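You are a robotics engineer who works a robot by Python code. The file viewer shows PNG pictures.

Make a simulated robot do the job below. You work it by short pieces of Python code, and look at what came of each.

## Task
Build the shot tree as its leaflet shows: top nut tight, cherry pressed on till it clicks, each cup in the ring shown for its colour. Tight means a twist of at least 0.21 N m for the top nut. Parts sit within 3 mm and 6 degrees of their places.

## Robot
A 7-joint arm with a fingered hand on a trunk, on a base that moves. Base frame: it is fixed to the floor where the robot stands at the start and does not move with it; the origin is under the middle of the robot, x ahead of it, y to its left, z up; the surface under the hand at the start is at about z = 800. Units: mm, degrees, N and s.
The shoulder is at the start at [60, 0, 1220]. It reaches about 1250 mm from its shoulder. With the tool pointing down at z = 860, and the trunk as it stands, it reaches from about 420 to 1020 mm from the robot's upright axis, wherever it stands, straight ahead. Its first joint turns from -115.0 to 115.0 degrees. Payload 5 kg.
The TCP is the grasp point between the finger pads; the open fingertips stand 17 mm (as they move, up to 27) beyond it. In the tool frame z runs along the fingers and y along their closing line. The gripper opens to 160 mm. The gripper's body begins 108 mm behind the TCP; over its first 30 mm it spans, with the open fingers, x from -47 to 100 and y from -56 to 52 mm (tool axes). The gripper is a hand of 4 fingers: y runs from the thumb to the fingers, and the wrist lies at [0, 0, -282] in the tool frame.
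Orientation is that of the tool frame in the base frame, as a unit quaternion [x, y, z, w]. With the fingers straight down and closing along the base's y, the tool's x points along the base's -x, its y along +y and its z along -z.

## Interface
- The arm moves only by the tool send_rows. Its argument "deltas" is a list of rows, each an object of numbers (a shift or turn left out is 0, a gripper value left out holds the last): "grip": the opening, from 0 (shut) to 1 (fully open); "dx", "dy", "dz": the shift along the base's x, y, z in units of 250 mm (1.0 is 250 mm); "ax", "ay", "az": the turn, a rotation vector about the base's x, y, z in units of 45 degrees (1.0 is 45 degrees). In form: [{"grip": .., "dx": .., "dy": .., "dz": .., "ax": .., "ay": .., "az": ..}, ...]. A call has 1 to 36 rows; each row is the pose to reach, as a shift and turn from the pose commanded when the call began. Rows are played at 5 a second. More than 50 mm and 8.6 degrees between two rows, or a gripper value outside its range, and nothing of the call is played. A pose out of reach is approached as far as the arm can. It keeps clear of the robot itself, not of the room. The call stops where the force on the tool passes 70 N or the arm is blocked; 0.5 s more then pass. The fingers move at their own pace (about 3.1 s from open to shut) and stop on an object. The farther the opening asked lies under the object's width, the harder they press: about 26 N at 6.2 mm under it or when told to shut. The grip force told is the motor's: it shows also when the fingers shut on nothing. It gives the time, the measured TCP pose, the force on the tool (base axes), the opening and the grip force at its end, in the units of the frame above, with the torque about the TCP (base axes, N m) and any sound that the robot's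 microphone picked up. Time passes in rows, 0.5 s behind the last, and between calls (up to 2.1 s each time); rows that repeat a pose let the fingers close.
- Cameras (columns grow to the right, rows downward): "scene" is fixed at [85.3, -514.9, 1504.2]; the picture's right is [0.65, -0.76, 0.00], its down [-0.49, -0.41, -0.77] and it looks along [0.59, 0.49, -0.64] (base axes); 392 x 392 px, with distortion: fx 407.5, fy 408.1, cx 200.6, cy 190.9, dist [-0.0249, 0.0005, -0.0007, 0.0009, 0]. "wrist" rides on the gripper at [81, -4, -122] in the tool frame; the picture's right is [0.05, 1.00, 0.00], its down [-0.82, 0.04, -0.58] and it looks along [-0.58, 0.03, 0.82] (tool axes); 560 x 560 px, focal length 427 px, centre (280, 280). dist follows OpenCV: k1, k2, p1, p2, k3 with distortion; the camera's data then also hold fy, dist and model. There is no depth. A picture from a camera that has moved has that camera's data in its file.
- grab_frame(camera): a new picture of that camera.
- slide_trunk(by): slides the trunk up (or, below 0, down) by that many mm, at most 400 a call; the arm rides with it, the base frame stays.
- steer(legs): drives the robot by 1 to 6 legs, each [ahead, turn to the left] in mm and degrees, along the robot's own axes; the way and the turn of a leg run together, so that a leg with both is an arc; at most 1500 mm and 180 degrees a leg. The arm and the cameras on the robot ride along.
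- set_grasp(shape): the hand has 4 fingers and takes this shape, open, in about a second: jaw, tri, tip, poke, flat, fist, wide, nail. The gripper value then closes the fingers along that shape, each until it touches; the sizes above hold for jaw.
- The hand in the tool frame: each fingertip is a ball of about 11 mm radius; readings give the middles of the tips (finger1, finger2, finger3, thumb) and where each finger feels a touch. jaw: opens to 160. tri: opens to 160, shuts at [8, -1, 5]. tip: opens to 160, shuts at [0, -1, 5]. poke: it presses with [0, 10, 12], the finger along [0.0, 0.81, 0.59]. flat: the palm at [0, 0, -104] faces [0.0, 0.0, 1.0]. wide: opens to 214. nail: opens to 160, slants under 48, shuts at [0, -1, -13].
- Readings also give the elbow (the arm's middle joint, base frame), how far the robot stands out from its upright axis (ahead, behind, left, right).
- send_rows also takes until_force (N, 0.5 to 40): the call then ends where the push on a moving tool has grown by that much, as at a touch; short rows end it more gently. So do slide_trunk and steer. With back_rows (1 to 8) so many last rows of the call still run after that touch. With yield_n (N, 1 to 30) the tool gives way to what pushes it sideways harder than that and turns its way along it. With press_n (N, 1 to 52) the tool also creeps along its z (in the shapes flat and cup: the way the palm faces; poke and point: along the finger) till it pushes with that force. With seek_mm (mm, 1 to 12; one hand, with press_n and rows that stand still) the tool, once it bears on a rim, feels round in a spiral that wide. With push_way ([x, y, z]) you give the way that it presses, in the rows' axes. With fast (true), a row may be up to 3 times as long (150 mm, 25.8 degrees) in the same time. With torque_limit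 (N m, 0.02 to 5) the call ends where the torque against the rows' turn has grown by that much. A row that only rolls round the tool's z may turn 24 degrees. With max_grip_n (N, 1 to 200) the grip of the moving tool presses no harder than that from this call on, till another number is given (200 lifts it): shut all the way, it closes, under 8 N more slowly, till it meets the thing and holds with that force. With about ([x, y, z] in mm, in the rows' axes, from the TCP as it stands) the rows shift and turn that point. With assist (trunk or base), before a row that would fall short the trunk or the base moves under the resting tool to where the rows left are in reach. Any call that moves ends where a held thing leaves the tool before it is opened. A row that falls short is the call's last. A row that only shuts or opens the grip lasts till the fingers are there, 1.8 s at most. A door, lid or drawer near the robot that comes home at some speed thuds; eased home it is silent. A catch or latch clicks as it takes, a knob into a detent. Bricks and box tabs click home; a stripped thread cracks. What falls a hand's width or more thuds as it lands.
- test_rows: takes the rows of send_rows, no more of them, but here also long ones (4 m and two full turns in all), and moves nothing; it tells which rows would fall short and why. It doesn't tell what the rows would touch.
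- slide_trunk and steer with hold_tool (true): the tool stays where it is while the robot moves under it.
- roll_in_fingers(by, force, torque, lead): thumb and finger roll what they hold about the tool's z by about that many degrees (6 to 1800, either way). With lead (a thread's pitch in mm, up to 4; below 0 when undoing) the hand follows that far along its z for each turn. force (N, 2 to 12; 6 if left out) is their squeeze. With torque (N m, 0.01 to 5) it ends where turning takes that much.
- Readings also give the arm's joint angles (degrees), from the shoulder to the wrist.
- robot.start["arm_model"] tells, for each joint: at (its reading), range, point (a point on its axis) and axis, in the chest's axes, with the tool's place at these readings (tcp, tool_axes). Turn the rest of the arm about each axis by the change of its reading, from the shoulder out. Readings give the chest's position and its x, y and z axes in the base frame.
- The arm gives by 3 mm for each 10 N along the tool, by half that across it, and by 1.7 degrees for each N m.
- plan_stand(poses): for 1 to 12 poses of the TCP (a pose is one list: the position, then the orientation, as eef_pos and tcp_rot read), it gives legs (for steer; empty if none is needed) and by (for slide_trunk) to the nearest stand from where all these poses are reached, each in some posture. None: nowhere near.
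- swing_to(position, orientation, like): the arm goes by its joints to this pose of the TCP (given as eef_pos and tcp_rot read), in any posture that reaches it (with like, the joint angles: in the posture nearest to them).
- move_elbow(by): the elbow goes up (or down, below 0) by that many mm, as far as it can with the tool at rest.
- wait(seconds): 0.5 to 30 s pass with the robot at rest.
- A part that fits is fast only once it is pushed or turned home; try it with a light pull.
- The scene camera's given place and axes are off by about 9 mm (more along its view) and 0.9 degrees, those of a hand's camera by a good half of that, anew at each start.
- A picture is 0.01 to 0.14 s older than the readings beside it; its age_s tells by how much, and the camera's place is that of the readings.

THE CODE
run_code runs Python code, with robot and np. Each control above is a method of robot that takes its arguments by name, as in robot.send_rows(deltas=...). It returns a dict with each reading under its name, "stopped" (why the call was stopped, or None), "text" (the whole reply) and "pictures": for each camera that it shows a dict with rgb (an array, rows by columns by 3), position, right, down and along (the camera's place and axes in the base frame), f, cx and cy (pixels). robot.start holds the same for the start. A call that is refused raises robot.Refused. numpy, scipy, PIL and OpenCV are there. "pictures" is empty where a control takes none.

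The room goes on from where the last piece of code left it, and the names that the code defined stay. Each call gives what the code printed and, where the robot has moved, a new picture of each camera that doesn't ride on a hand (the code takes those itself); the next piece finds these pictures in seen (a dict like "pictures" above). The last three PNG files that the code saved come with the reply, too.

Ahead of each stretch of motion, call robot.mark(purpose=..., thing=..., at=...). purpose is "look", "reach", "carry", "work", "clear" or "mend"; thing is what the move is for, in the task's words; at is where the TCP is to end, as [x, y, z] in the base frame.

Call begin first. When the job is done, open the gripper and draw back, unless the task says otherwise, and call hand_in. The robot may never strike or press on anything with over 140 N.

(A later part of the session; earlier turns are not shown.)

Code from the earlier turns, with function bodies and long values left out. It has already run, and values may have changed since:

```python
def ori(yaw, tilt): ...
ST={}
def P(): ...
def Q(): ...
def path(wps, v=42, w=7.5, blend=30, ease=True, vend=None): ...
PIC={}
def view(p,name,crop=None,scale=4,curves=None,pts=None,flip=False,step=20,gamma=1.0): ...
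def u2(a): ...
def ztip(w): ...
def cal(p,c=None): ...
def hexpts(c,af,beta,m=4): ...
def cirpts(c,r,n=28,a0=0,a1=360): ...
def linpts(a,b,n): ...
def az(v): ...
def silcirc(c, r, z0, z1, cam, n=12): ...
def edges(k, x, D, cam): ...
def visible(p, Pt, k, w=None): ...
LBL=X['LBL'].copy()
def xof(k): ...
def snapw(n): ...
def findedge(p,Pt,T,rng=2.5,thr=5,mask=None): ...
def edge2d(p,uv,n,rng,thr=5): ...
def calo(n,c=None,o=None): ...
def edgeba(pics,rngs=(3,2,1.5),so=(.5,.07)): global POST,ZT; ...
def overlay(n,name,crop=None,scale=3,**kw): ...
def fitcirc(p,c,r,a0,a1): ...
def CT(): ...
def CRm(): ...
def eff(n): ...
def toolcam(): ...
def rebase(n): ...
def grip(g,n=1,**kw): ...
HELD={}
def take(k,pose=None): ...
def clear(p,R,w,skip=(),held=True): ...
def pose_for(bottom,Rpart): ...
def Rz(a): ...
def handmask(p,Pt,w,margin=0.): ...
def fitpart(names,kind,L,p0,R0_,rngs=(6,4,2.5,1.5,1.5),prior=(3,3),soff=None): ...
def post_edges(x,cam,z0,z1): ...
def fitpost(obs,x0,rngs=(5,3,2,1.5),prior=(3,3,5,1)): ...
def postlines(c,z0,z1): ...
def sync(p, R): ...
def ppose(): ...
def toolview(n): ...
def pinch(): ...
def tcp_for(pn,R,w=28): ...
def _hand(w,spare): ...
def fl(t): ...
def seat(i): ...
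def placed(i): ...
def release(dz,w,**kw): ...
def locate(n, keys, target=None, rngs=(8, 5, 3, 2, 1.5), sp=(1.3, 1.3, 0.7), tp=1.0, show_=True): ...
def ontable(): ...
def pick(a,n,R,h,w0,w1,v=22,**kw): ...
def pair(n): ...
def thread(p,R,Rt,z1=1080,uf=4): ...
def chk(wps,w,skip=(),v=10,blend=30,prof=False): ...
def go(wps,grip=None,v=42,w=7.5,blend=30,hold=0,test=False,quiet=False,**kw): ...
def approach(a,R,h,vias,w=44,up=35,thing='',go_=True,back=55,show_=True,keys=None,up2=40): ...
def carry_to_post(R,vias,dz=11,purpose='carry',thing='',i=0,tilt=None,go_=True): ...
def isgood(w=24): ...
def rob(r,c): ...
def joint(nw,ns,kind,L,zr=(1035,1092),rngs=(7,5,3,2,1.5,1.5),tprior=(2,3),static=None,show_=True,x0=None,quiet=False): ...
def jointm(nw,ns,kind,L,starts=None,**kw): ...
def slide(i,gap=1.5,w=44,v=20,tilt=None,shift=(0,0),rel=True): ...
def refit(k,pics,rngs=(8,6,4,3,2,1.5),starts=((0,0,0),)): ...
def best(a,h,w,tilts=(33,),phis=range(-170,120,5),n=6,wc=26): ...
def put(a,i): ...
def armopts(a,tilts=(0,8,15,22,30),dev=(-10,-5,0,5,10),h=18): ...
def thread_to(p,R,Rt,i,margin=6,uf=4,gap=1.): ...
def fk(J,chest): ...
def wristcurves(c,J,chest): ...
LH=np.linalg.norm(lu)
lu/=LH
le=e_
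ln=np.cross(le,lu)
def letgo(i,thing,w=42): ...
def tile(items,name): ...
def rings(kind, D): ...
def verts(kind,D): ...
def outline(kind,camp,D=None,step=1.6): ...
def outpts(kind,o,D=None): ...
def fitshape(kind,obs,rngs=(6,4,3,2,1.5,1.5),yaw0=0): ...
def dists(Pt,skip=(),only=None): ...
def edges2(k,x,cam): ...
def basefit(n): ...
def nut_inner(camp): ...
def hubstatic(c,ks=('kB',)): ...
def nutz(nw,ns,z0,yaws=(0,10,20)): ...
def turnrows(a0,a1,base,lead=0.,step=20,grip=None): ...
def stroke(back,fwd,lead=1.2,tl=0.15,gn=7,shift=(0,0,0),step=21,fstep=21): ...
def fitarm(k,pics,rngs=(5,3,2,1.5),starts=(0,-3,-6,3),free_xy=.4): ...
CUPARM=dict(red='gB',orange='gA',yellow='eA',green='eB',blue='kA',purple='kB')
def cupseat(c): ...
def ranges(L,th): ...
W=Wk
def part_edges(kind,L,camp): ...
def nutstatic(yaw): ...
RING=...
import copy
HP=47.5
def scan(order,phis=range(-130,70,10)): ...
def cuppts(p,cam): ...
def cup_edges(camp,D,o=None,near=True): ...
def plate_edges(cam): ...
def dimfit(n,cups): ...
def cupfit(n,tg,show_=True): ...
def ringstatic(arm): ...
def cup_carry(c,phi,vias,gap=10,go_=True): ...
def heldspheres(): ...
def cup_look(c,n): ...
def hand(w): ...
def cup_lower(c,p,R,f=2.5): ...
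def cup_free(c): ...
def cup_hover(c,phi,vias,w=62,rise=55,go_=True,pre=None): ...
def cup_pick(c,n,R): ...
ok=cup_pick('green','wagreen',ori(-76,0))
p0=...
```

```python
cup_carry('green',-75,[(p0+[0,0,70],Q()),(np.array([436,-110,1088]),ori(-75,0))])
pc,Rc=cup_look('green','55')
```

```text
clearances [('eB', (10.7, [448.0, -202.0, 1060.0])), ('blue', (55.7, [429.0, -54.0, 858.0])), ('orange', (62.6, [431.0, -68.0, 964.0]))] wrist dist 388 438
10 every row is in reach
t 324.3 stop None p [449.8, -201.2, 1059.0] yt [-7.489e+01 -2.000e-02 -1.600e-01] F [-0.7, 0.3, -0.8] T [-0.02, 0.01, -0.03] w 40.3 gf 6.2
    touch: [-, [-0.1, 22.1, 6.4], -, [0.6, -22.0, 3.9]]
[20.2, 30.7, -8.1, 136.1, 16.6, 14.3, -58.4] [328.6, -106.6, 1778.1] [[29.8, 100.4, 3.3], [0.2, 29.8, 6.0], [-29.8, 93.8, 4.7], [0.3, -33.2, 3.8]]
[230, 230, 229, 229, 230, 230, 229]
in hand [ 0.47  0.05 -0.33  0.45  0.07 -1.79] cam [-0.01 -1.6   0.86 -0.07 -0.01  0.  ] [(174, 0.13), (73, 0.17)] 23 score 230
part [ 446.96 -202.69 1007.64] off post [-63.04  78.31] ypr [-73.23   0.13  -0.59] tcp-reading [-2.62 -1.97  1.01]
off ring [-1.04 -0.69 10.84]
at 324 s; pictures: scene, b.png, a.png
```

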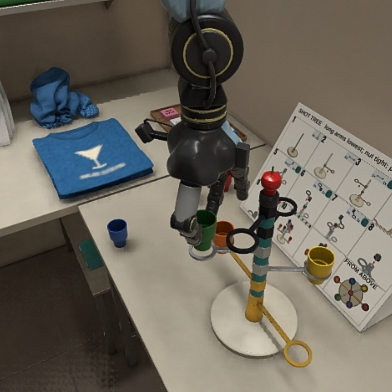

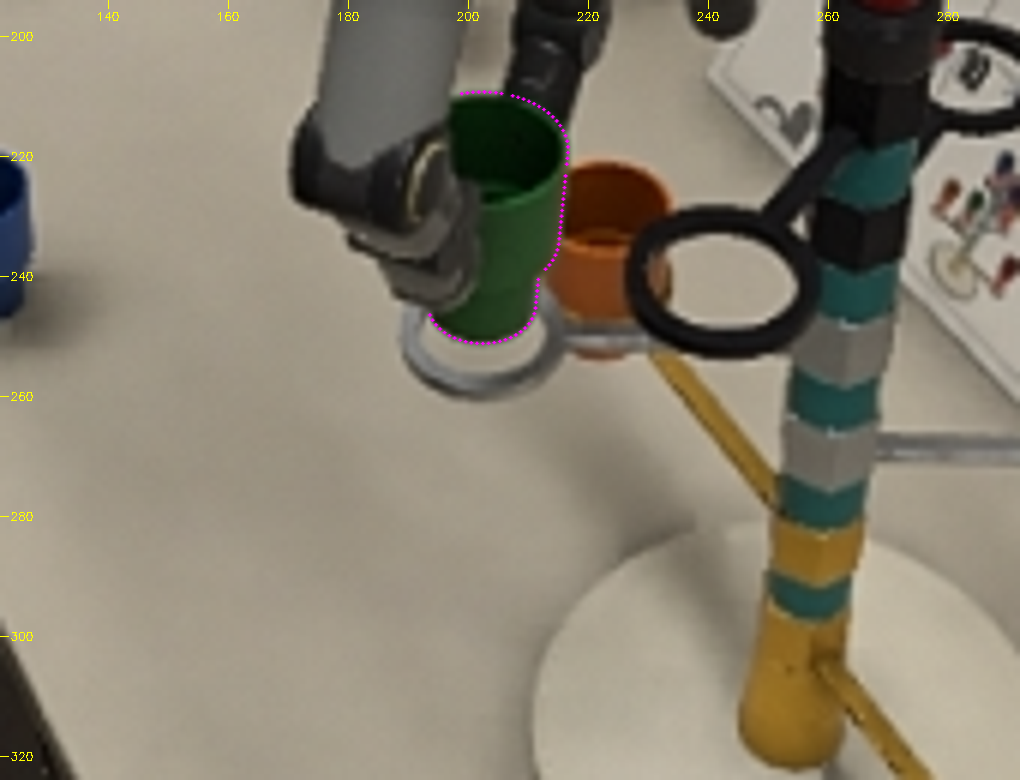

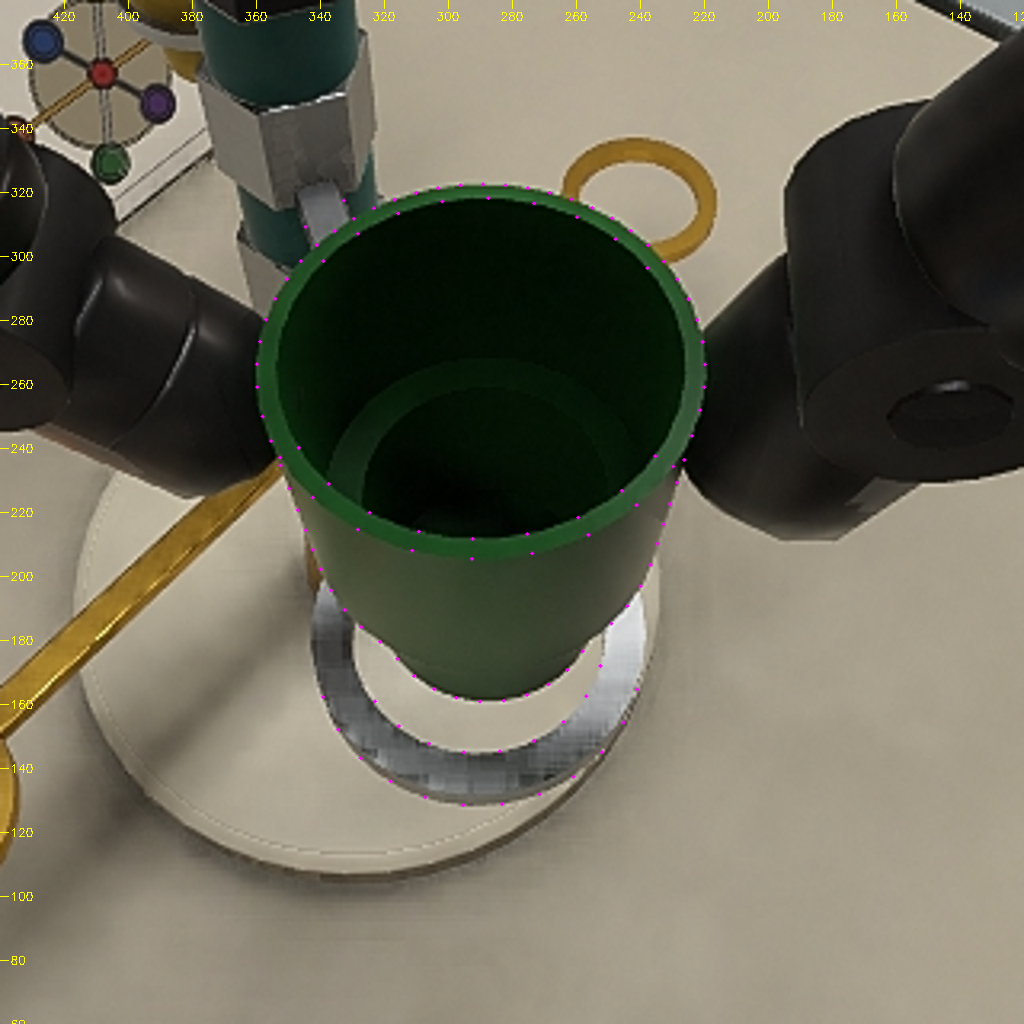

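```python
cup_lower('green',pc,Rc)
pc,Rc=cup_look('green','56')
H_=dict(HELD); HELD.clear(); W['green']=dict(kind='cup',p=np.array(RING['eB'])-[0,0,25.7],on_table=False)
cup_hover('blue',-45,[(np.array([455,-110,1080]),ori(-68,0))],rise=60,go_=False)
```

```text
clear (28.4, 'cherry') (28.4, 'cherry')
t 327.1 stop stopped in row 10: the force on the tool changed by as much as was asked; the commanded pose now lies on the row's line, as far along as the tool got p [448.7, -200.8, 1023.1] yt [-74.88   0.22   0.46] F [-0.3, 0.2, 1.6] T [-0.03, 0.04, -0.01] w 40.3 gf 6.2
    touch: [-, [-0.1, 22.2, 5.0], -, [0.5, -22.2, 4.0]]
    stopped in row 10: the force on the tool changed by as much as was asked; the commanded pose now lies on the row's line, as far along as the tool got
foot [ -1.5  -0.4 -25.1]
[123, 130, 131, 144, 125, 125, 141]
in hand [ 2.1   3.04 -0.99 -2.64 -0.46 -1.61] cam [-0.34 -0.75 -0.61 -0.04 -0.06 -0.  ] [(134, 0.49), (68, 0.2)] 25 score 145
part [ 447.14 -201.1   971.22] off post [-62.86  79.9 ] ypr [-71.75  -0.73   2.77] tcp-reading [-1.82 -1.59 -1.5 ]
off ring [ -0.86   0.9  -25.58]
clearances [('green', (7.5, [449.0, -201.0, 1028.0])), ('blue', (22.5, [475.0, 80.0, 891.0]))] wrist dist 407 467
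12 every row is in reach
at 327 s; pictures: scene, b.png, a.png
```

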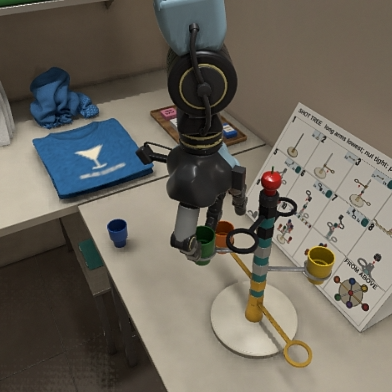

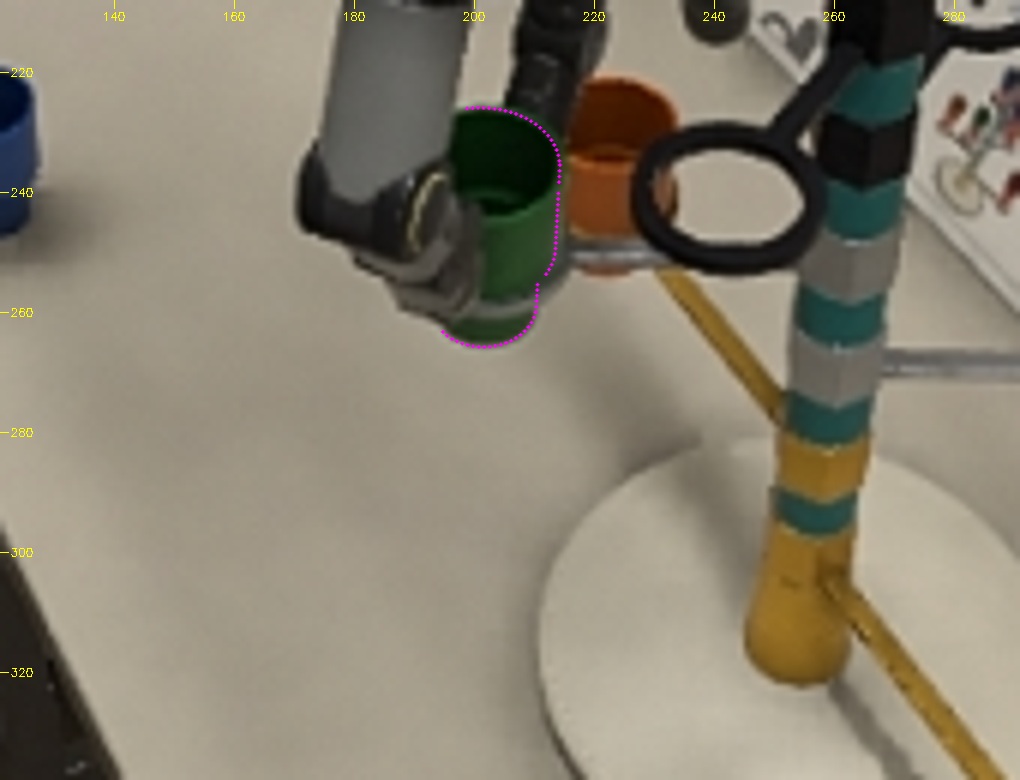

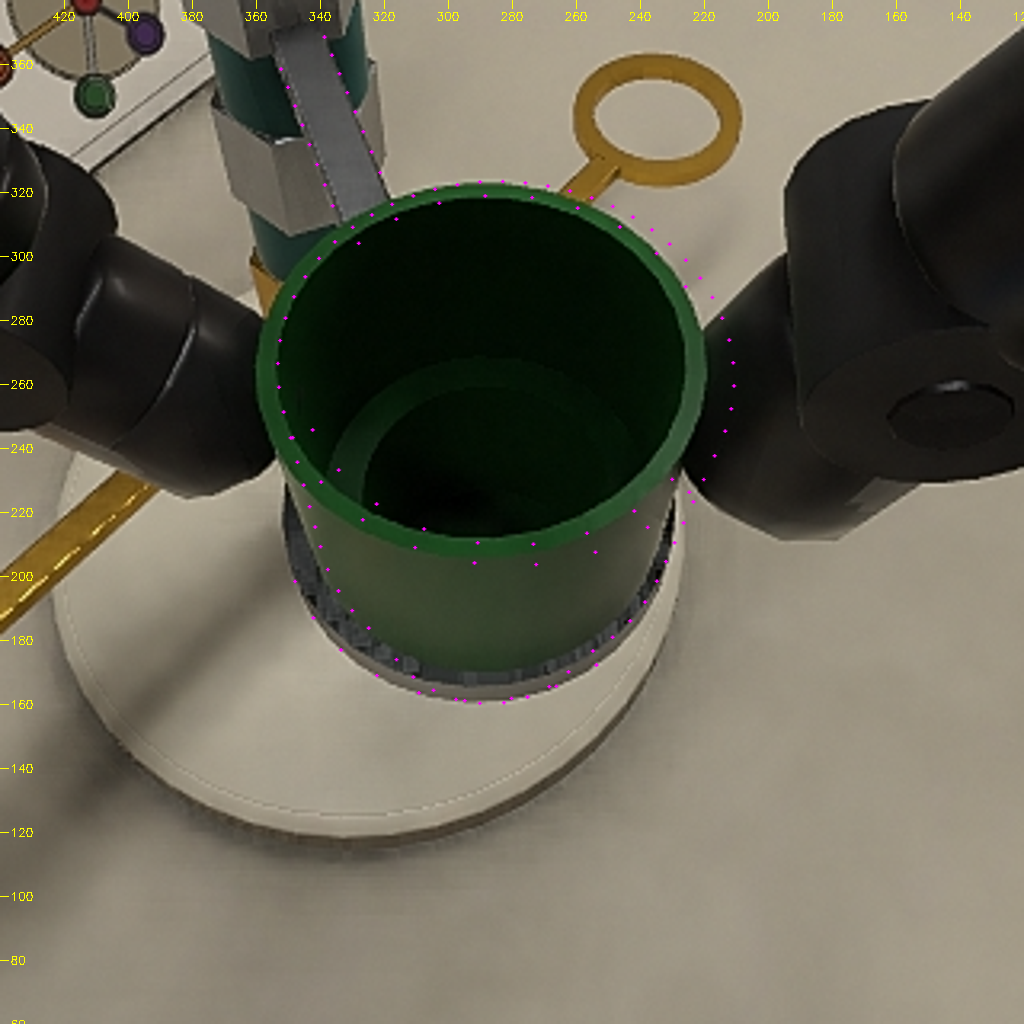

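```python
n=cup_hover('blue',-42,[(np.array([455,-110,1080]),ori(-68,0))],rise=60,pre='green')
```

```text
clearances [('green', (7.5, [449.0, -201.0, 1028.0])), ('blue', (22.5, [475.0, 80.0, 891.0]))] wrist dist 407 467
12 every row is in reach
t 328.8 stop None p [448.7, -200.8, 1022.7] yt [-74.88   0.22   0.46] F [0.1, -0.2, 0.6] T [0.01, 0.0, 0.01] w 61.8 gf 0.1
    mean force: [0.01, 0.1, 0.47]
   tips [[29.7, 119.3, -9.9], [0.0, 41.2, 6.1], [-30.4, 125.1, -14.6], [-0.6, -42.9, 3.5]] J [23.8, 35.3, -4.1, 136.1, 17.6, 8.5, -59.6]
t 331.7 stop None p [475.5, 80.4, 890.1] yt [-42.2   -0.07  -0.15] F [0.1, 0.4, 0.2] T [0.01, -0.02, -0.06] w 61.9 gf 0.1
[-9.6, 53.2, 1.3, 132.3, 12.3, -5.4, -49.7] [478.4, 71.1, 1635.7]
[348, 347, 232, 231, 230, 228, 233, 348, 228, 230, 227, 202, 213]
cam [ 0.39  0.12  0.67 -0.14  0.08 -0.  ] {'blue': [-1.0, -0.1], 'purple': [0.5, 0.2], 'red': [0.3, -0.1]} [202, 124, 45]
at 332 s; pictures: scene, a.png
```

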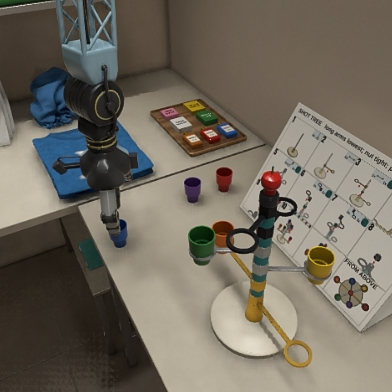

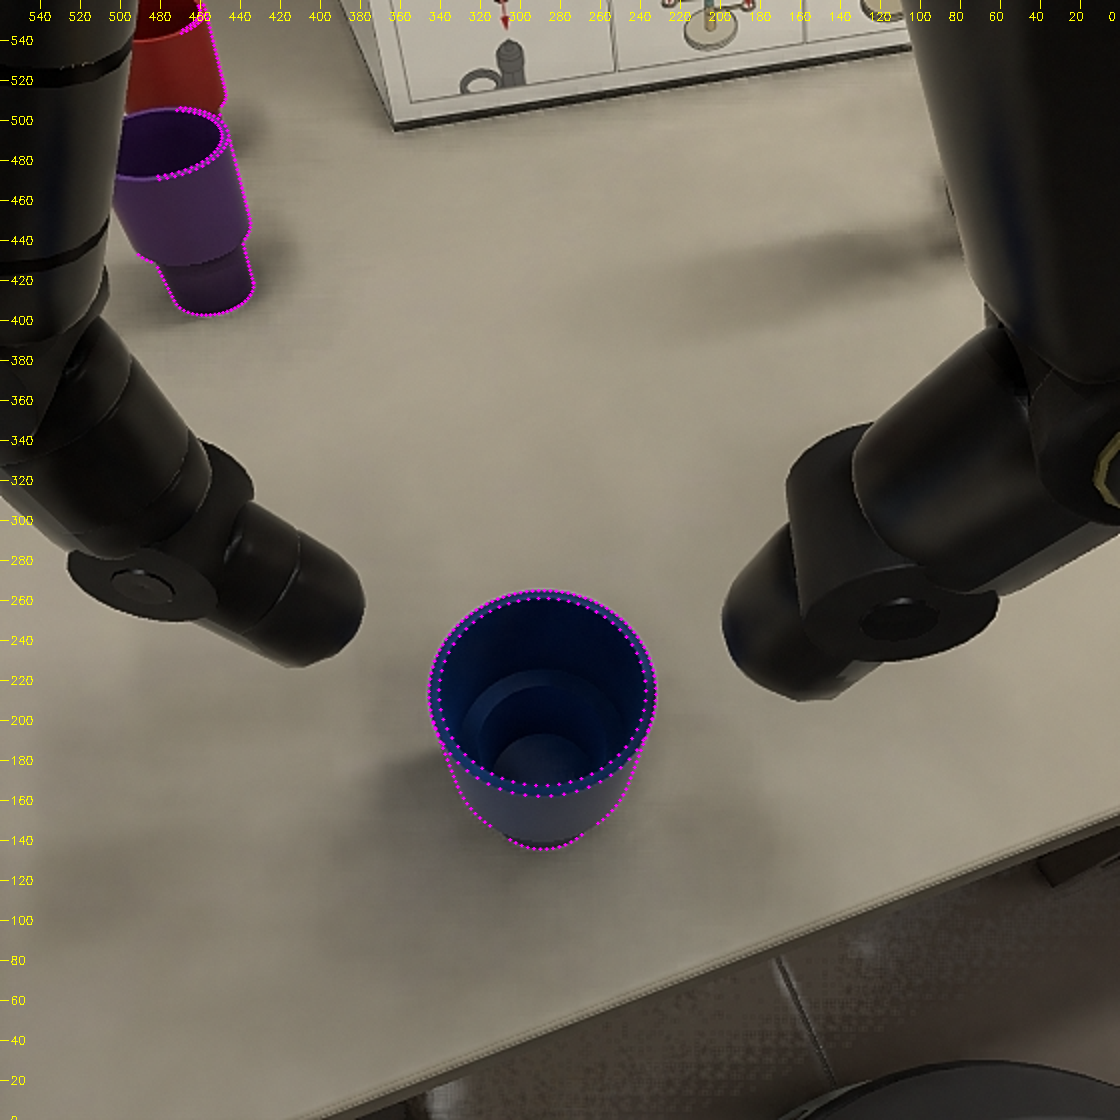

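```python
ok=cup_pick('blue','wablue',ori(-42,0)); print(ok)
if ok:
    p0=P()
    ring=np.array(RING['kA'])
    for ph in (-45,-40,-35,-30,-25,-20,-15,-10):
        print(ph,[clear(*pose_for(ring+[0,0,z],Rz(ph)),w,('kA',)) for z in(-25.7,0,30,60) for w in (40,62)])
    cup_carry('blue',-25,[(p0+[0,0,70],Q()),(np.array([572,-150,1135]),ori(-28,0))],go_=False)
```

```text
rebase by [-1.91 -0.9   1.06]
step [  0.6  -0.1 -38.3] (84.1, 'shirt') (90.3, 'shirt')
t 334.1 stop None p [475.0, 78.5, 851.5] yt [-4.169e+01  3.000e-02  2.500e-01] F [-0.1, -1.0, 0.2] T [-0.01, -0.03, 0.0] w 39.0 gf 6.1
    touch: [-, [-1.5, 19.7, 5.3], -, [0.5, -21.1, 3.0]]
   tips [[30.1, 112.4, -6.0], [0.1, 28.4, 6.1], [-29.5, 112.1, -4.6], [1.1, -32.2, 5.1]] J [-7.9, 58.5, 2.7, 130.2, 13.6, -9.1, -52.4]
True
-45 [(12.8, 'cherry'), (12.7, 'cherry'), (12.6, 'cherry'), (13.2, 'cherry'), (14.6, 'cherry'), (14.4, 'cherry'), (19.4, 'cherry'), (17.5, 'cherry')]
-40 [(14.7, 'cherry'), (14.7, 'cherry'), (18.2, 'cherry'), (19.0, 'cherry'), (19.4, 'cherry'), (19.8, 'cherry'), (23.2, 'cherry'), (21.9, 'cherry')]
-35 [(15.8, 'cherry'), (15.8, 'cherry'), (23.3, 'cherry'), (24.3, 'cherry'), (24.2, 'cherry'), (25.2, 'cherry'), (27.0, 'cherry'), (26.3, 'cherry')]
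-30 [(17.5, 'cherry'), (17.5, 'cherry'), (28.3, 'cherry'), (29.4, 'cherry'), (29.0, 'cherry'), (30.5, 'cherry'), (30.8, 'cherry'), (30.7, 'cherry')]
-25 [(19.7, 'cherry'), (19.7, 'cherry'), (33.2, 'cherry'), (34.6, 'cherry'), (33.8, 'cherry'), (35.1, 'nut'), (34.5, 'cherry'), (34.9, 'cherry')]
-20 [(22.4, 'cherry'), (22.4, 'cherry'), (37.3, 'kB'), (37.3, 'kB'), (37.2, 'nut'), (37.2, 'nut'), (37.0, 'cherry'), (37.0, 'cherry')]
-15 [(19.2, 'cherry'), (19.2, 'cherry'), (37.3, 'kB'), (37.3, 'kB'), (37.2, 'nut'), (37.2, 'nut'), (37.0, 'cherry'), (37.0, 'cherry')]
-10 [(14.6, 'cherry'), (14.6, 'cherry'), (36.1, 'cherry'), (36.1, 'cherry'), (37.2, 'nut'), (37.2, 'nut'), (37.0, 'cherry'), (37.0, 'cherry')]
clearances [('kA', (10.6, [584.0, -270.0, 1103.0])), ('cherry', (17.3, [579.0, -221.0, 1134.0])), ('green', (84.4, [539.0, -73.0, 1063.0])), ('shirt', (86.4, [475.0, 78.0, 856.0]))] wrist dist 452 590
15 every row is in reach
at 334 s; pictures: scene
```

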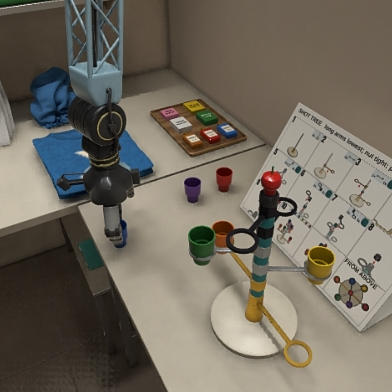

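```python
vias=[(p0+[0,0,70],Q()),(np.array([596,-150,1135]),ori(-21,0))]
cup_carry('blue',-20,vias)
pc,Rc=cup_look('blue','57')
```

```text
clearances [('kA', (10.6, [584.0, -270.0, 1103.0])), ('cherry', (29.7, [588.0, -231.0, 1134.0])), ('shirt', (86.4, [475.0, 78.0, 856.0])), ('orange', (87.5, [553.0, -68.0, 1059.0]))] wrist dist 454 590
15 every row is in reach
t 337.6 stop None p [585.8, -268.4, 1104.6] yt [-20.28  -0.21  -0.15] F [0.0, 0.2, 0.0] T [0.0, -0.06, 0.03] w 38.6 gf 5.6
    touch: [-, [-0.5, 22.0, 5.4], -, [0.5, -21.2, 3.7]]
[28.5, 34.3, 1.8, 114.8, -2.5, 31.1, -94.7] [341.4, -150.7, 1758.8] [[29.7, 95.1, 3.7], [0.1, 28.4, 6.1], [-29.9, 103.0, 1.8], [1.1, -32.2, 5.1]]
[242, 241, 242, 243, 243, 240, 242]
in hand [-0.75  0.17 -0.79  0.21  0.01 -2.65] cam [-0.25 -1.49 -0.52 -0.1   0.02  0.17] [(170, 0.12), (68, 0.23)] 49 score 243
part [ 585.07 -270.44 1051.54] off post [75.07 10.56] ypr [-17.37   0.21  -0.43] tcp-reading [-1.27 -1.81 -1.15]
off ring [ 0.67 -0.64 10.94]
at 338 s; pictures: scene, b.png, a.png
```

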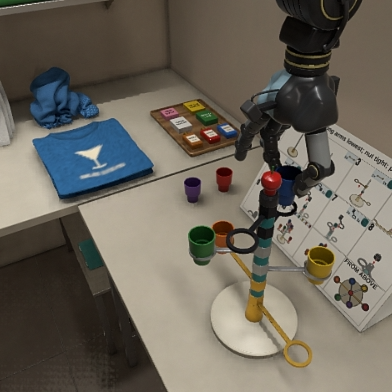

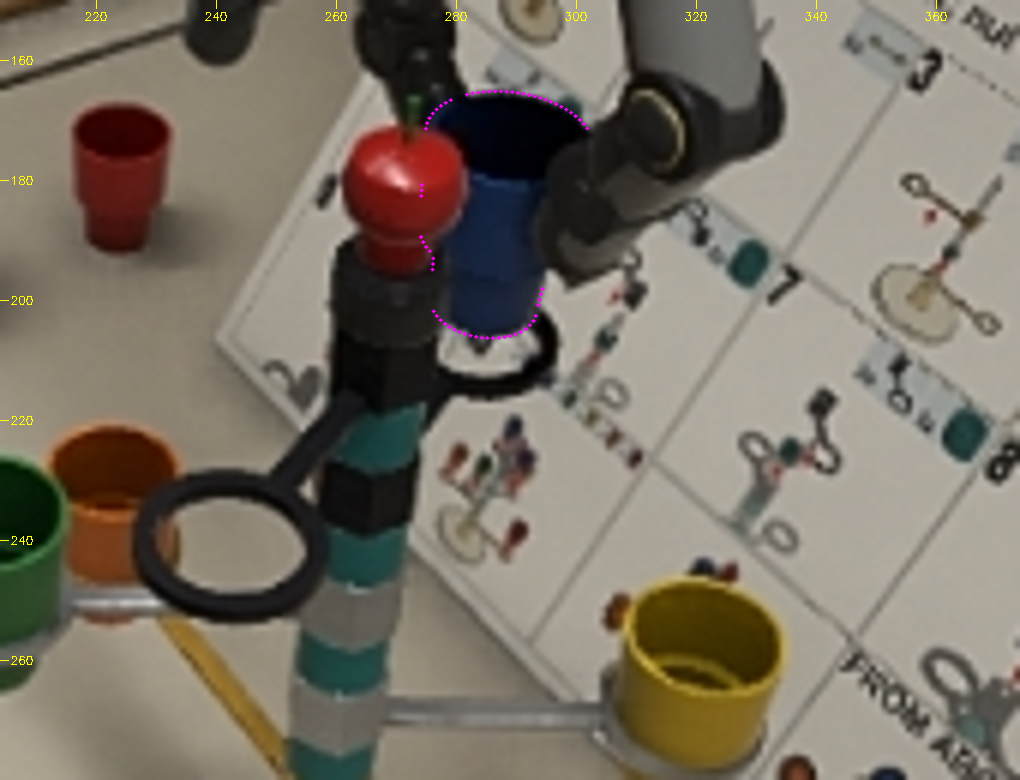

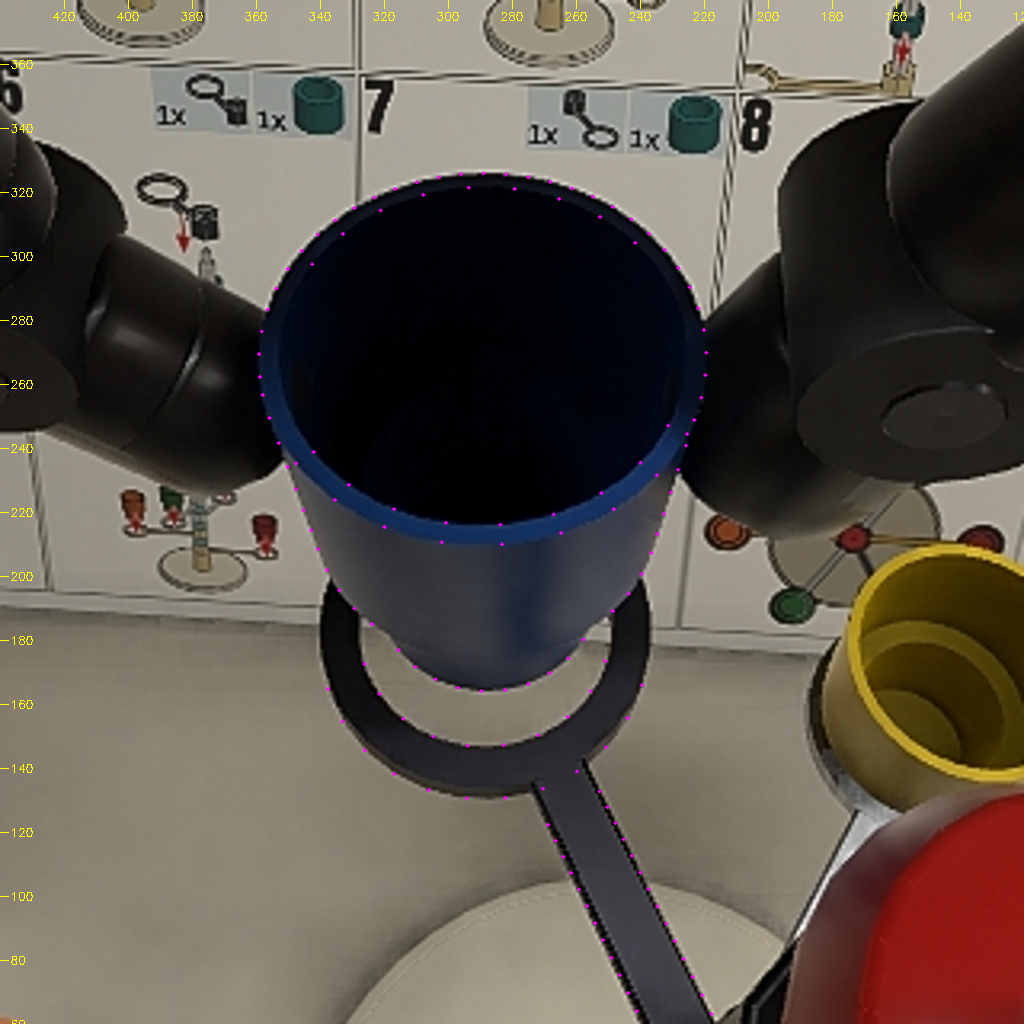

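```python
cup_lower('blue',pc,Rc)
nw,ns=pair('58'); view(PIC[nw],'a.png',(100,0,460,380),2.8,flip=True,gamma=.7); view(PIC[ns],'b.png',(170,60,392,340),4)
H_=dict(HELD); HELD.clear(); W['blue']=dict(kind='cup',p=np.array(RING['kA'])-[0,0,25.7],on_table=False)
for ph in (-20,-10,0,10,15,20,25):
    R=ori(ph,0); a=tcp_for(W['red']['p']+[0,0,HP],R); print(ph,[clear(a+[0,0,z],R,w,('red',)) for z in (0,40) for w in (40,62)])
cup_hover('red',-18,[(np.array([660,-180,1125]),Q())],rise=60,go_=False)
```

```text
clear (23.6, 'cherry') (23.6, 'cherry')
t 339.8 stop None p [584.3, -268.6, 1066.0] yt [-20.15   0.07   0.25] F [-0.5, -0.6, 0.2] T [0.02, 0.01, -0.02] w 38.4 gf 6.4
    touch: [-, [0.1, 21.1, 4.9], -, [1.6, -21.1, 2.5]]
foot [ -0.5  -0.6 -27.7]
-20 [(32.7, 'leaf'), (26.6, 'leaf'), (46.7, 'leaf'), (42.1, 'leaf')]
-10 [(27.5, 'leaf'), (21.8, 'leaf'), (41.7, 'leaf'), (35.4, 'leaf')]
0 [(22.8, 'leaf'), (18.7, 'leaf'), (37.7, 'leaf'), (30.9, 'leaf')]
10 [(21.2, 'leaf'), (17.2, 'leaf'), (34.2, 'leaf'), (29.3, 'leaf')]
15 [(22.0, 'leaf'), (18.0, 'leaf'), (33.3, 'leaf'), (29.1, 'leaf')]
20 [(23.9, 'leaf'), (20.0, 'leaf'), (33.3, 'leaf'), (29.5, 'leaf')]
25 [(26.8, 'leaf'), (23.2, 'leaf'), (34.3, 'leaf'), (30.5, 'leaf')]
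clearances [('blue', (7.4, [584.0, -269.0, 1071.0])), ('red', (22.5, [798.0, 20.0, 891.0])), ('leaf', (54.6, [795.0, 15.0, 930.0]))] wrist dist 589 764
14 every row is in reach
at 340 s; pictures: scene, a.png, b.png
```

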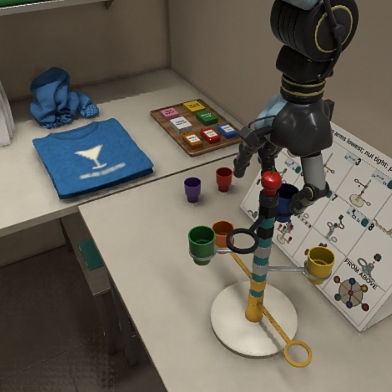

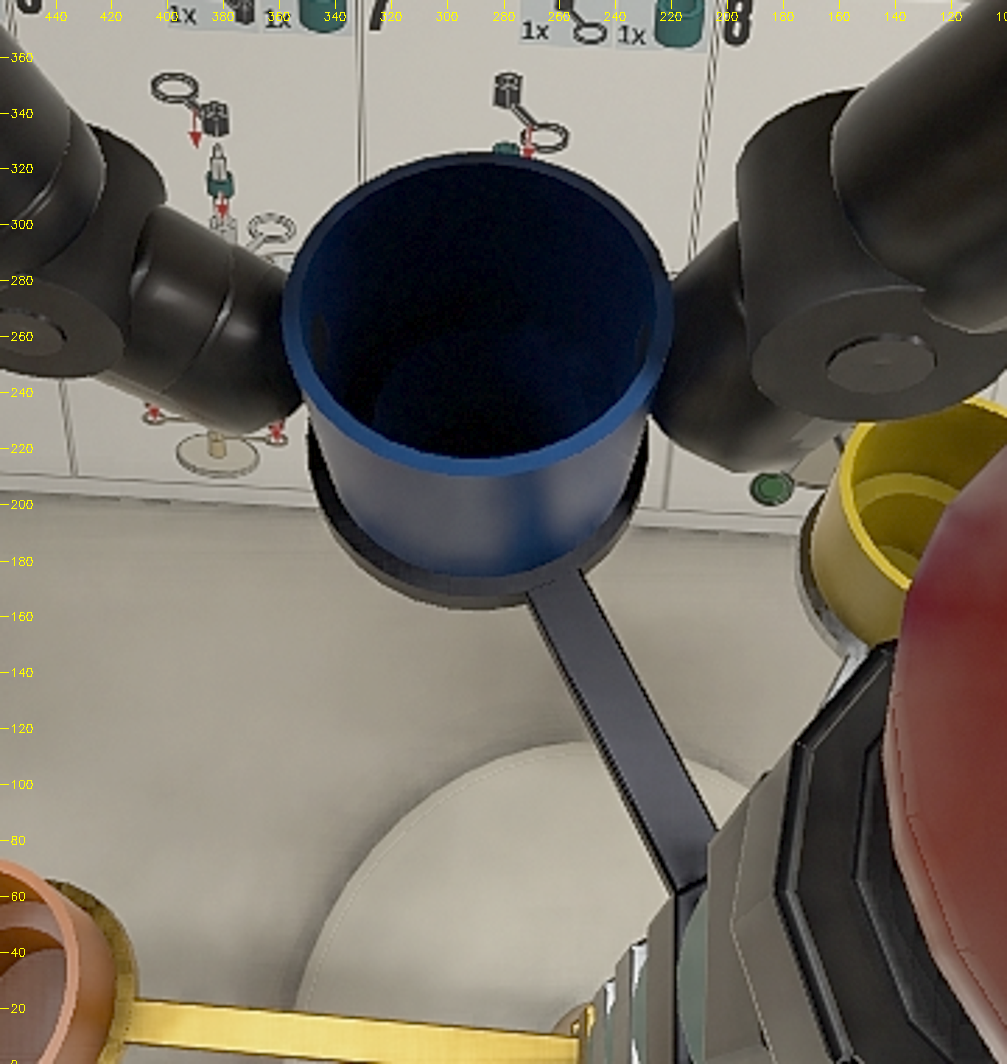

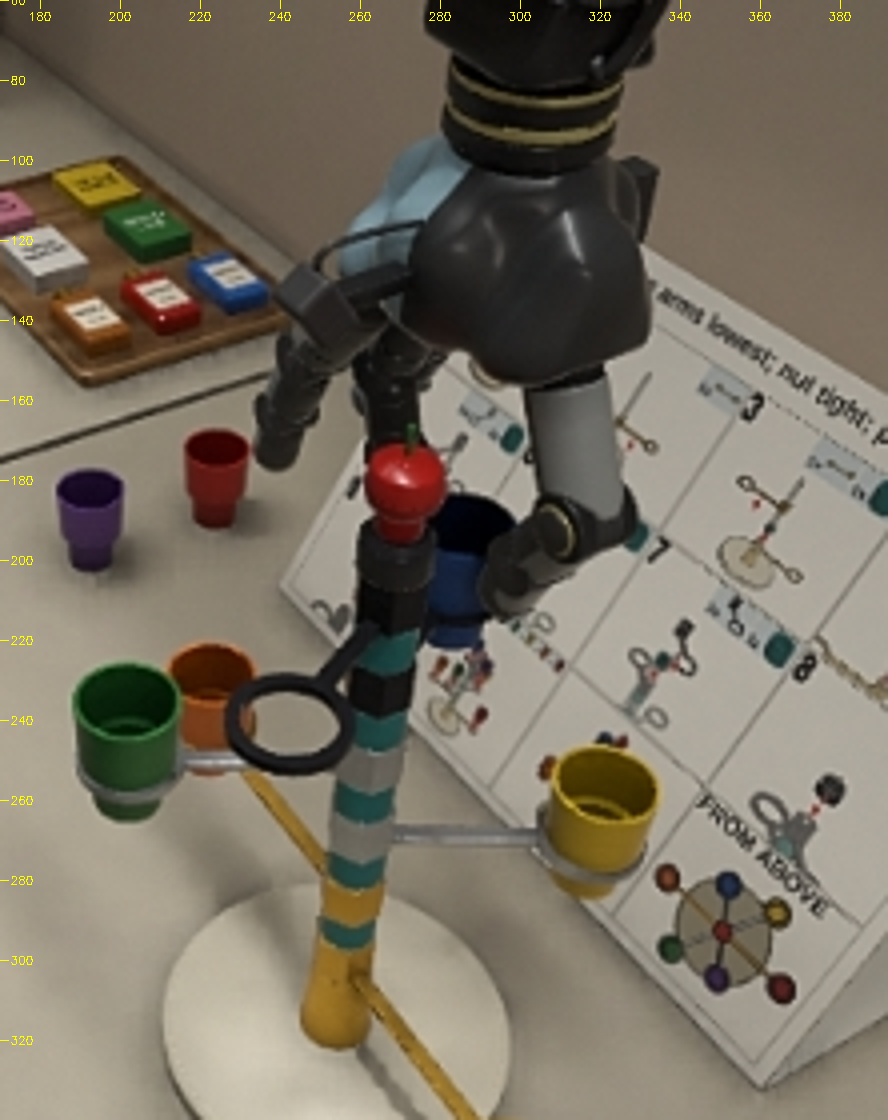

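```python
Hfake=dict(k='x',o=dict(kind='cup'),t=np.array([0,0,52.7]),R=ori(0,0).inv())
HELD.update(Hfake)
for c in ('red','purple'):
    ring=np.array(RING[CUPARM[c]]); print(c)
    for ph in list(range(-180,-115,5))+list(range(-40,50,5)):
        R=ori(ph,0); b=tcp_for(ring+[0,0,HP-25.7],R)
        a=[min(clear(b+[0,0,z],R,w,(c,CUPARM[c])) for w in(40,62)) for z in range(0,380 if c=='red' else 160,15)]
        print(ph,a[0],min(a[:6]),min(a),15*a.index(min(a)))
HELD.clear()
```

```text
red
-180 (20.0, 'yellow') (20.0, 'yellow') (9.3, 'kB') 135
-175 (17.6, 'yellow') (17.6, 'yellow') (6.3, 'kB') 135
-170 (16.3, 'yellow') (16.3, 'yellow') (4.4, 'kB') 135
-165 (15.8, 'yellow') (15.8, 'yellow') (3.8, 'kB') 135
-160 (15.8, 'yellow') (15.8, 'yellow') (4.4, 'kB') 135
-155 (16.1, 'yellow') (16.1, 'yellow') (6.4, 'kB') 135
-150 (17.1, 'yellow') (17.1, 'yellow') (9.4, 'kB') 135
-145 (19.1, 'yellow') (19.1, 'yellow') (13.3, 'kB') 135
-140 (22.3, 'yellow') (22.3, 'yellow') (17.9, 'kB') 135
-135 (17.7, 'eB') (17.1, 'kA') (16.9, 'cherry') 120
-130 (11.6, 'eB') (10.8, 'kA') (10.6, 'cherry') 120
-125 (6.3, 'eB') (5.5, 'kA') (5.3, 'cherry') 120
-120 (2.5, 'eB') (1.5, 'kA') (1.3, 'cherry') 120
-40 (-16.1, 'gA') (-16.1, 'eA') (-16.1, 'cherry') 240
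-35 (-20.1, 'gA') (-21.0, 'eA') (-21.0, 'eA') 45
-30 (-13.8, 'gA') (-14.2, 'eA') (-14.4, 'cherry') 240
-25 (-5.4, 'eA') (-13.5, 'eA') (-14.1, 'kB') 165
-20 (-4.0, 'eA') (-13.4, 'eA') (-13.4, 'eA') 30
-15 (-9.0, 'gA') (-13.6, 'eA') (-13.6, 'eA') 30
-10 (-18.0, 'gA') (-19.4, 'gA') (-20.1, 'cherry') 240
-5 (-20.0, 'gA') (-20.0, 'eA') (-20.4, 'cherry') 240
0 (-11.2, 'gA') (-11.2, 'eA') (-14.1, 'kB') 135
5 (-2.2, 'gA') (-2.2, 'eA') (-14.2, 'kB') 180
10 (7.1, 'gA') (7.0, 'eA') (-14.9, 'kB') 150
15 (16.2, 'gA') (15.8, 'eA') (-12.4, 'kB') 150
20 (24.0, 'eA') (24.0, 'eA') (-15.2, 'kB') 150
25 (31.5, 'eA') (25.1, 'kB') (-14.4, 'kB') 180
30 (36.1, 'base') (23.0, 'kB') (-14.1, 'kB') 135
35 (36.0, 'base') (21.8, 'kB') (-14.4, 'kB') 165
40 (35.9, 'base') (21.4, 'kB') (-15.0, 'kB') 180
45 (36.0, 'base') (21.2, 'kB') (-9.8, 'kB') 150
purple
-180 (37.6, 'nut') (36.9, 'cherry') (36.9, 'cherry') 45
-175 (37.6, 'nut') (36.9, 'cherry') (36.9, 'cherry') 45
-170 (37.6, 'nut') (36.9, 'cherry') (36.9, 'cherry') 45
-165 (37.3, 'nut') (36.9, 'cherry') (36.9, 'cherry') 45
-160 (37.1, 'nut') (36.9, 'cherry') (36.9, 'cherry') 30
-155 (35.6, 'cherry') (35.6, 'cherry') (35.6, 'cherry') 0
-150 (30.3, 'cherry') (30.3, 'cherry') (30.3, 'cherry') 0
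-145 (25.3, 'cherry') (25.3, 'cherry') (25.3, 'cherry') 0
-140 (19.6, 'cherry') (19.6, 'cherry') (19.6, 'cherry') 0
-135 (13.5, 'cherry') (13.5, 'cherry') (13.5, 'cherry') 0
-130 (7.1, 'cherry') (7.1, 'cherry') (7.1, 'cherry') 0
-125 (0.9, 'cherry') (0.9, 'cherry') (0.9, 'cherry') 0
-120 (-4.9, 'cherry') (-4.9, 'cherry') (-4.9, 'cherry') 0
-40 (6.0, 'cherry') (6.0, 'cherry') (6.0, 'cherry') 0
-35 (12.4, 'cherry') (12.4, 'cherry') (12.4, 'cherry') 0
-30 (18.6, 'cherry') (18.6, 'cherry') (18.6, 'cherry') 0
-25 (24.4, 'cherry') (24.4, 'cherry') (24.4, 'cherry') 0
-20 (29.5, 'cherry') (29.5, 'cherry') (29.5, 'cherry') 0
-15 (34.7, 'cherry') (34.7, 'cherry') (34.7, 'cherry') 0
-10 (37.6, 'nut') (36.9, 'cherry') (36.9, 'cherry') 45
-5 (37.6, 'nut') (36.9, 'cherry') (36.9, 'cherry') 45
0 (37.2, 'nut') (36.9, 'cherry') (36.9, 'cherry') 45
5 (37.1, 'nut') (36.9, 'cherry') (36.9, 'cherry') 30
10 (37.2, 'nut') (36.9, 'cherry') (36.9, 'cherry') 45
15 (37.5, 'nut') (36.9, 'cherry') (36.9, 'cherry') 45
20 (37.6, 'nut') (36.9, 'cherry') (36.9, 'cherry') 45
25 (37.6, 'nut') (36.9, 'cherry') (36.9, 'cherry') 45
30 (37.4, 'nut') (36.9, 'cherry') (36.9, 'cherry') 45
35 (37.2, 'nut') (36.9, 'cherry') (36.9, 'cherry') 45
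40 (32.8, 'cherry') (32.8, 'cherry') (32.8, 'cherry') 0
45 (27.8, 'cherry') (27.8, 'cherry') (27.8, 'cherry') 0
at 340 s; pictures: none, as the robot has not moved
```

```python
Ws=copy.deepcopy(W); STs=dict(ST)
W['purple']=dict(kind='cup',p=np.array(RING['kB'])-[0,0,25.7],on_table=False)
HELD.update(Hfake); ring=np.array(RING['gB'])
for ph in (20,25,30,35,-145,-140):
    R=ori(ph,0); b=tcp_for(ring+[0,0,HP-25.7],R)
    print(ph,[min(clear(b+[0,0,z],R,w,('red','gB')) for w in(40,62)) for z in (0,20,36,50,65)])
R=ori(27,0); a=tcp_for(W['red']['p']+[0,0,HP],R); b=tcp_for(ring+[0,0,HP+10],R)
ST['eef_pos']=list(a); ST['tcp_rot']=list(ori(0,0).as_quat())
for vias in [[(a+[-5,5,90],ori(0,0)),(np.array([700,-250,1140]),ori(15,0)),(np.array([600,-490,1080]),R),(np.array([475,-480,955]),R),(b+[0,0,16],R),(b,R)],
             [(a+[-5,5,90],ori(0,0)),(np.array([610,-220,1255]),ori(15,0)),(np.array([470,-465,1255]),R),(np.array([465,-475,950]),R),(b+[0,0,16],R),(b,R)]]:
    chk(vias,40,skip=('red',)); print(len(path(vias)))
ST.update(STs); HELD.clear(); W.clear(); W.update(Ws)
print(LBL,le,lu,ln,LH)
```

```text
20 [(24.0, 'eA'), (24.0, 'eA'), (24.3, 'eB'), (24.0, 'eB'), (24.0, 'eB')]
25 [(31.5, 'eA'), (31.7, 'eA'), (31.4, 'kB'), (31.4, 'kB'), (21.8, 'purple')]
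30 [(35.5, 'purple'), (33.3, 'kB'), (28.9, 'kB'), (28.9, 'kB'), (19.8, 'purple')]
35 [(35.5, 'purple'), (31.5, 'kB'), (26.9, 'kB'), (26.9, 'kB'), (18.8, 'purple')]
-145 [(19.1, 'yellow'), (31.3, 'kA'), (26.9, 'kB'), (26.9, 'kB'), (26.5, 'kB')]
-140 [(22.3, 'yellow'), (24.0, 'kA'), (24.0, 'kA'), (24.6, 'kB'), (24.0, 'kB')]
clearances [('gB', (11.0, [464.0, -398.0, 928.0])), ('blue', (21.3, [645.0, -382.0, 1107.0])), ('leaf', (25.0, [798.0, 20.0, 858.0])), ('yellow', (35.6, [540.0, -485.0, 1020.0]))] wrist dist 588 773
25
clearances [('gB', (11.0, [464.0, -398.0, 928.0])), ('leaf', (25.0, [798.0, 20.0, 858.0])), ('purple', (26.7, [468.0, -470.0, 1103.0])), ('kB', (26.8, [467.0, -471.0, 1073.0]))] wrist dist 588 773
30
[763.76867503 -61.04080957 804.71165799] [-0.351797   -0.93607632  0.        ] [ 0.46113593 -0.1733045   0.87024089] [-0.81461189  0.30614813  0.49262643] 301.16574111573846
at 340 s; pictures: none, as the robot has not moved
```

```python
n=cup_hover('purple',-10,[(np.array([635,-170,1120]),ori(-17,0))],rise=60,pre='blue')
```

```text
clearances [('blue', (7.4, [584.0, -269.0, 1071.0])), ('purple', (22.5, [708.0, 55.0, 891.0])), ('orange', (113.4, [670.0, -64.0, 1031.0]))] wrist dist 589 680
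14 every row is in reach
t 341.7 stop None p [584.0, -268.7, 1065.9] yt [-20.15   0.07   0.25] F [0.3, 0.5, 0.3] T [-0.01, -0.02, 0.0] w 61.3 gf 0.0
    mean force: [-0.01, 0.04, 0.33]
   tips [[30.1, 122.1, -12.1], [0.3, 41.0, 6.1], [-30.6, 121.5, -13.1], [0.4, -43.5, 3.4]] J [29.1, 37.8, 2.2, 115.1, -2.6, 27.0, -94.8]
t 345.1 stop None p [708.7, 54.6, 889.0] yt [-10.1   -0.35   0.08] F [0.3, 0.0, -0.2] T [0.0, -0.04, -0.01] w 61.2 gf 0.1
[-3.6, 59.3, 1.6, 100.3, -3.5, 20.6, -72.2] [511.8, 27.4, 1592.0]
[385, 271, 270, 201, 385, 177, 189, 385, 314, 245, 223, 136, 263]
cam [ 0.05 -0.92  0.97 -0.11  0.05 -0.01] {'purple': [0.1, 0.4], 'red': [-0.1, 0.1]} [203, 212]
at 345 s; pictures: scene, a.png
```

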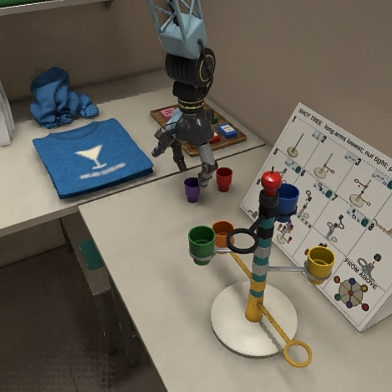

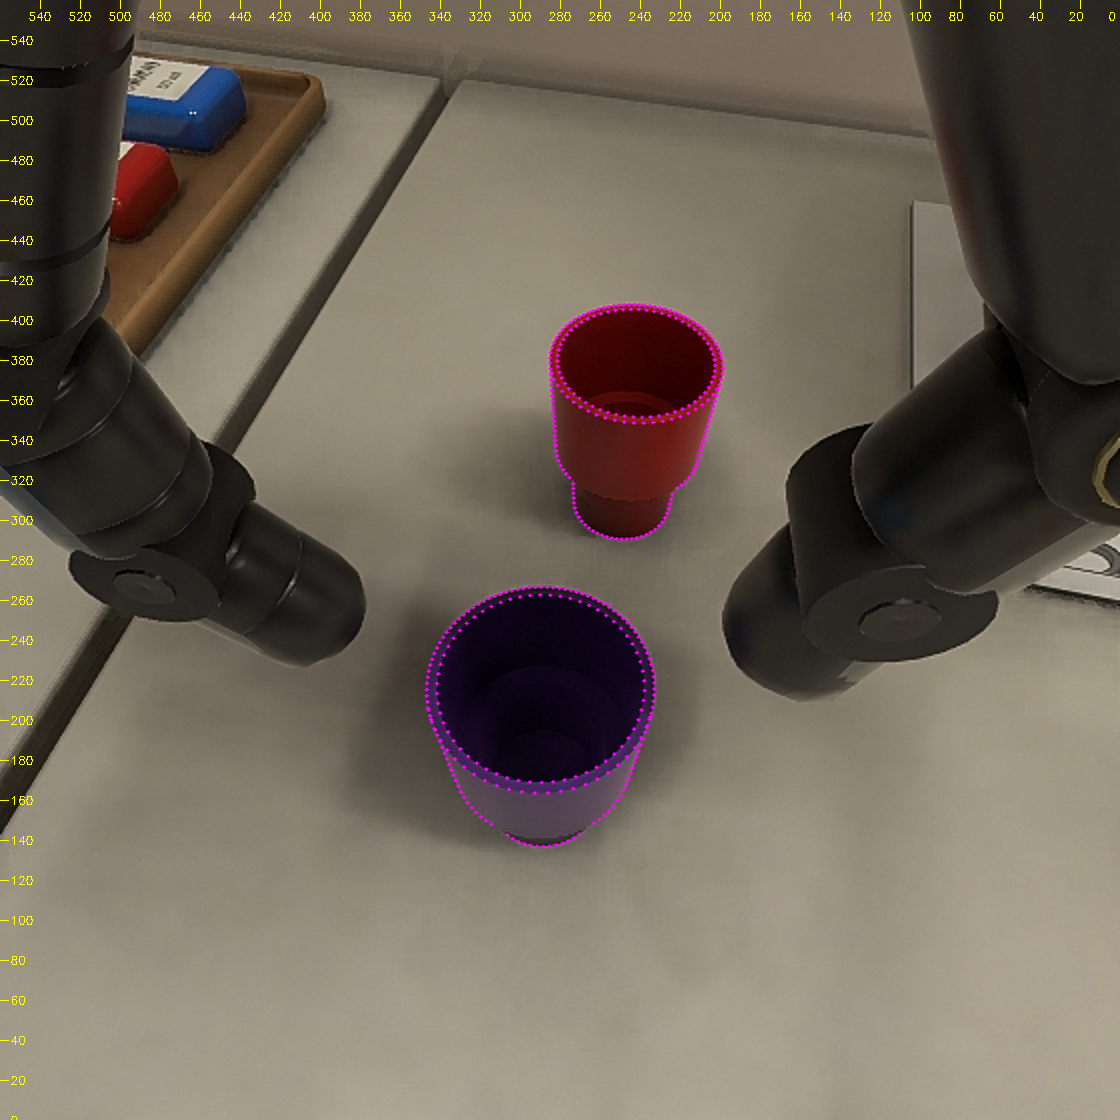

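```python
ok=cup_pick('purple','wapurple',ori(-10,0)); print(ok)
if ok:
    p0=P()
    vias=[(p0+[0,0,75],Q()),(np.array([440,-140,1175]),ori(-4,0))]
    cup_carry('purple',-3,vias,go_=False)
```

```text
rebase by [-1.25 -0.44  1.29]
step [  0.8   0.8 -37.4] (50.5, 'shirt') (55.0, 'shirt')
t 347.5 stop None p [709.7, 54.1, 853.5] yt [-9.64  0.46  0.04] F [0.7, -0.1, -0.8] T [0.0, -0.02, 0.01] w 40.3 gf 5.7
    touch: [-, [-0.1, 21.3, 5.0], -, [0.0, -21.1, 3.6]]
   tips [[29.7, 111.5, -5.0], [-0.3, 29.3, 6.2], [-29.4, 110.3, -4.1], [-0.2, -32.0, 4.1]] J [-3.7, 63.1, 1.5, 98.8, -4.1, 17.9, -72.1]
True
clearances [('kB', (10.6, [435.0, -288.0, 1147.0])), ('red', (48.5, [710.0, 54.0, 858.0])), ('cherry', (61.1, [438.0, -199.0, 1176.0])), ('green', (81.6, [476.0, -114.0, 1142.0]))] wrist dist 419 690
17 every row is in reach
at 347 s; pictures: scene
```

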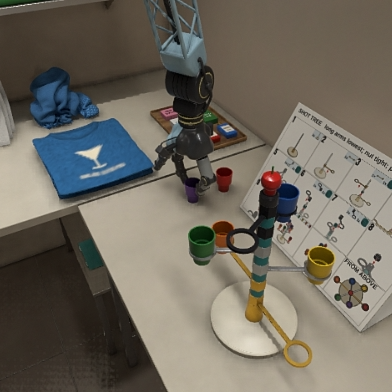

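```python
cup_carry('purple',-3,vias)
pc,Rc=cup_look('purple','59')
```

```text
clearances [('kB', (10.6, [435.0, -288.0, 1147.0])), ('red', (48.5, [710.0, 54.0, 858.0])), ('cherry', (61.1, [438.0, -199.0, 1176.0])), ('green', (81.6, [476.0, -114.0, 1142.0]))] wrist dist 419 690
17 every row is in reach
t 351.3 stop None p [436.4, -286.7, 1146.2] yt [-2.98 -0.11 -0.12] F [-0.3, 0.7, -0.5] T [-0.02, 0.02, 0.03] w 40.5 gf 6.1
    touch: [-, [-0.8, 20.9, 5.2], -, [-1.1, -22.0, 3.6]]
[41.2, 21.7, 4.4, 131.2, -3.7, 27.4, -120.8] [229.5, -146.1, 1820.1] [[30.4, 94.2, 4.0], [-0.3, 29.3, 6.2], [-29.8, 93.5, 5.8], [-0.2, -32.0, 4.1]]
[241, 241, 243, 241, 241, 239, 242]
in hand [-0.88  0.1  -0.08  0.26  0.38 -0.64] cam [-0.24 -1.7  -0.59 -0.03  0.01 -0.02] [(175, 0.1), (93, 0.2)] 22 score 243
part [ 434.64 -288.79 1094.04] off post [-75.36  -7.79] ypr [-2.47  0.73 -0.15] tcp-reading [-2.33 -2.26  0.46]
off ring [-0.56 -0.69  9.44]
at 351 s; pictures: scene, b.png, a.png
```

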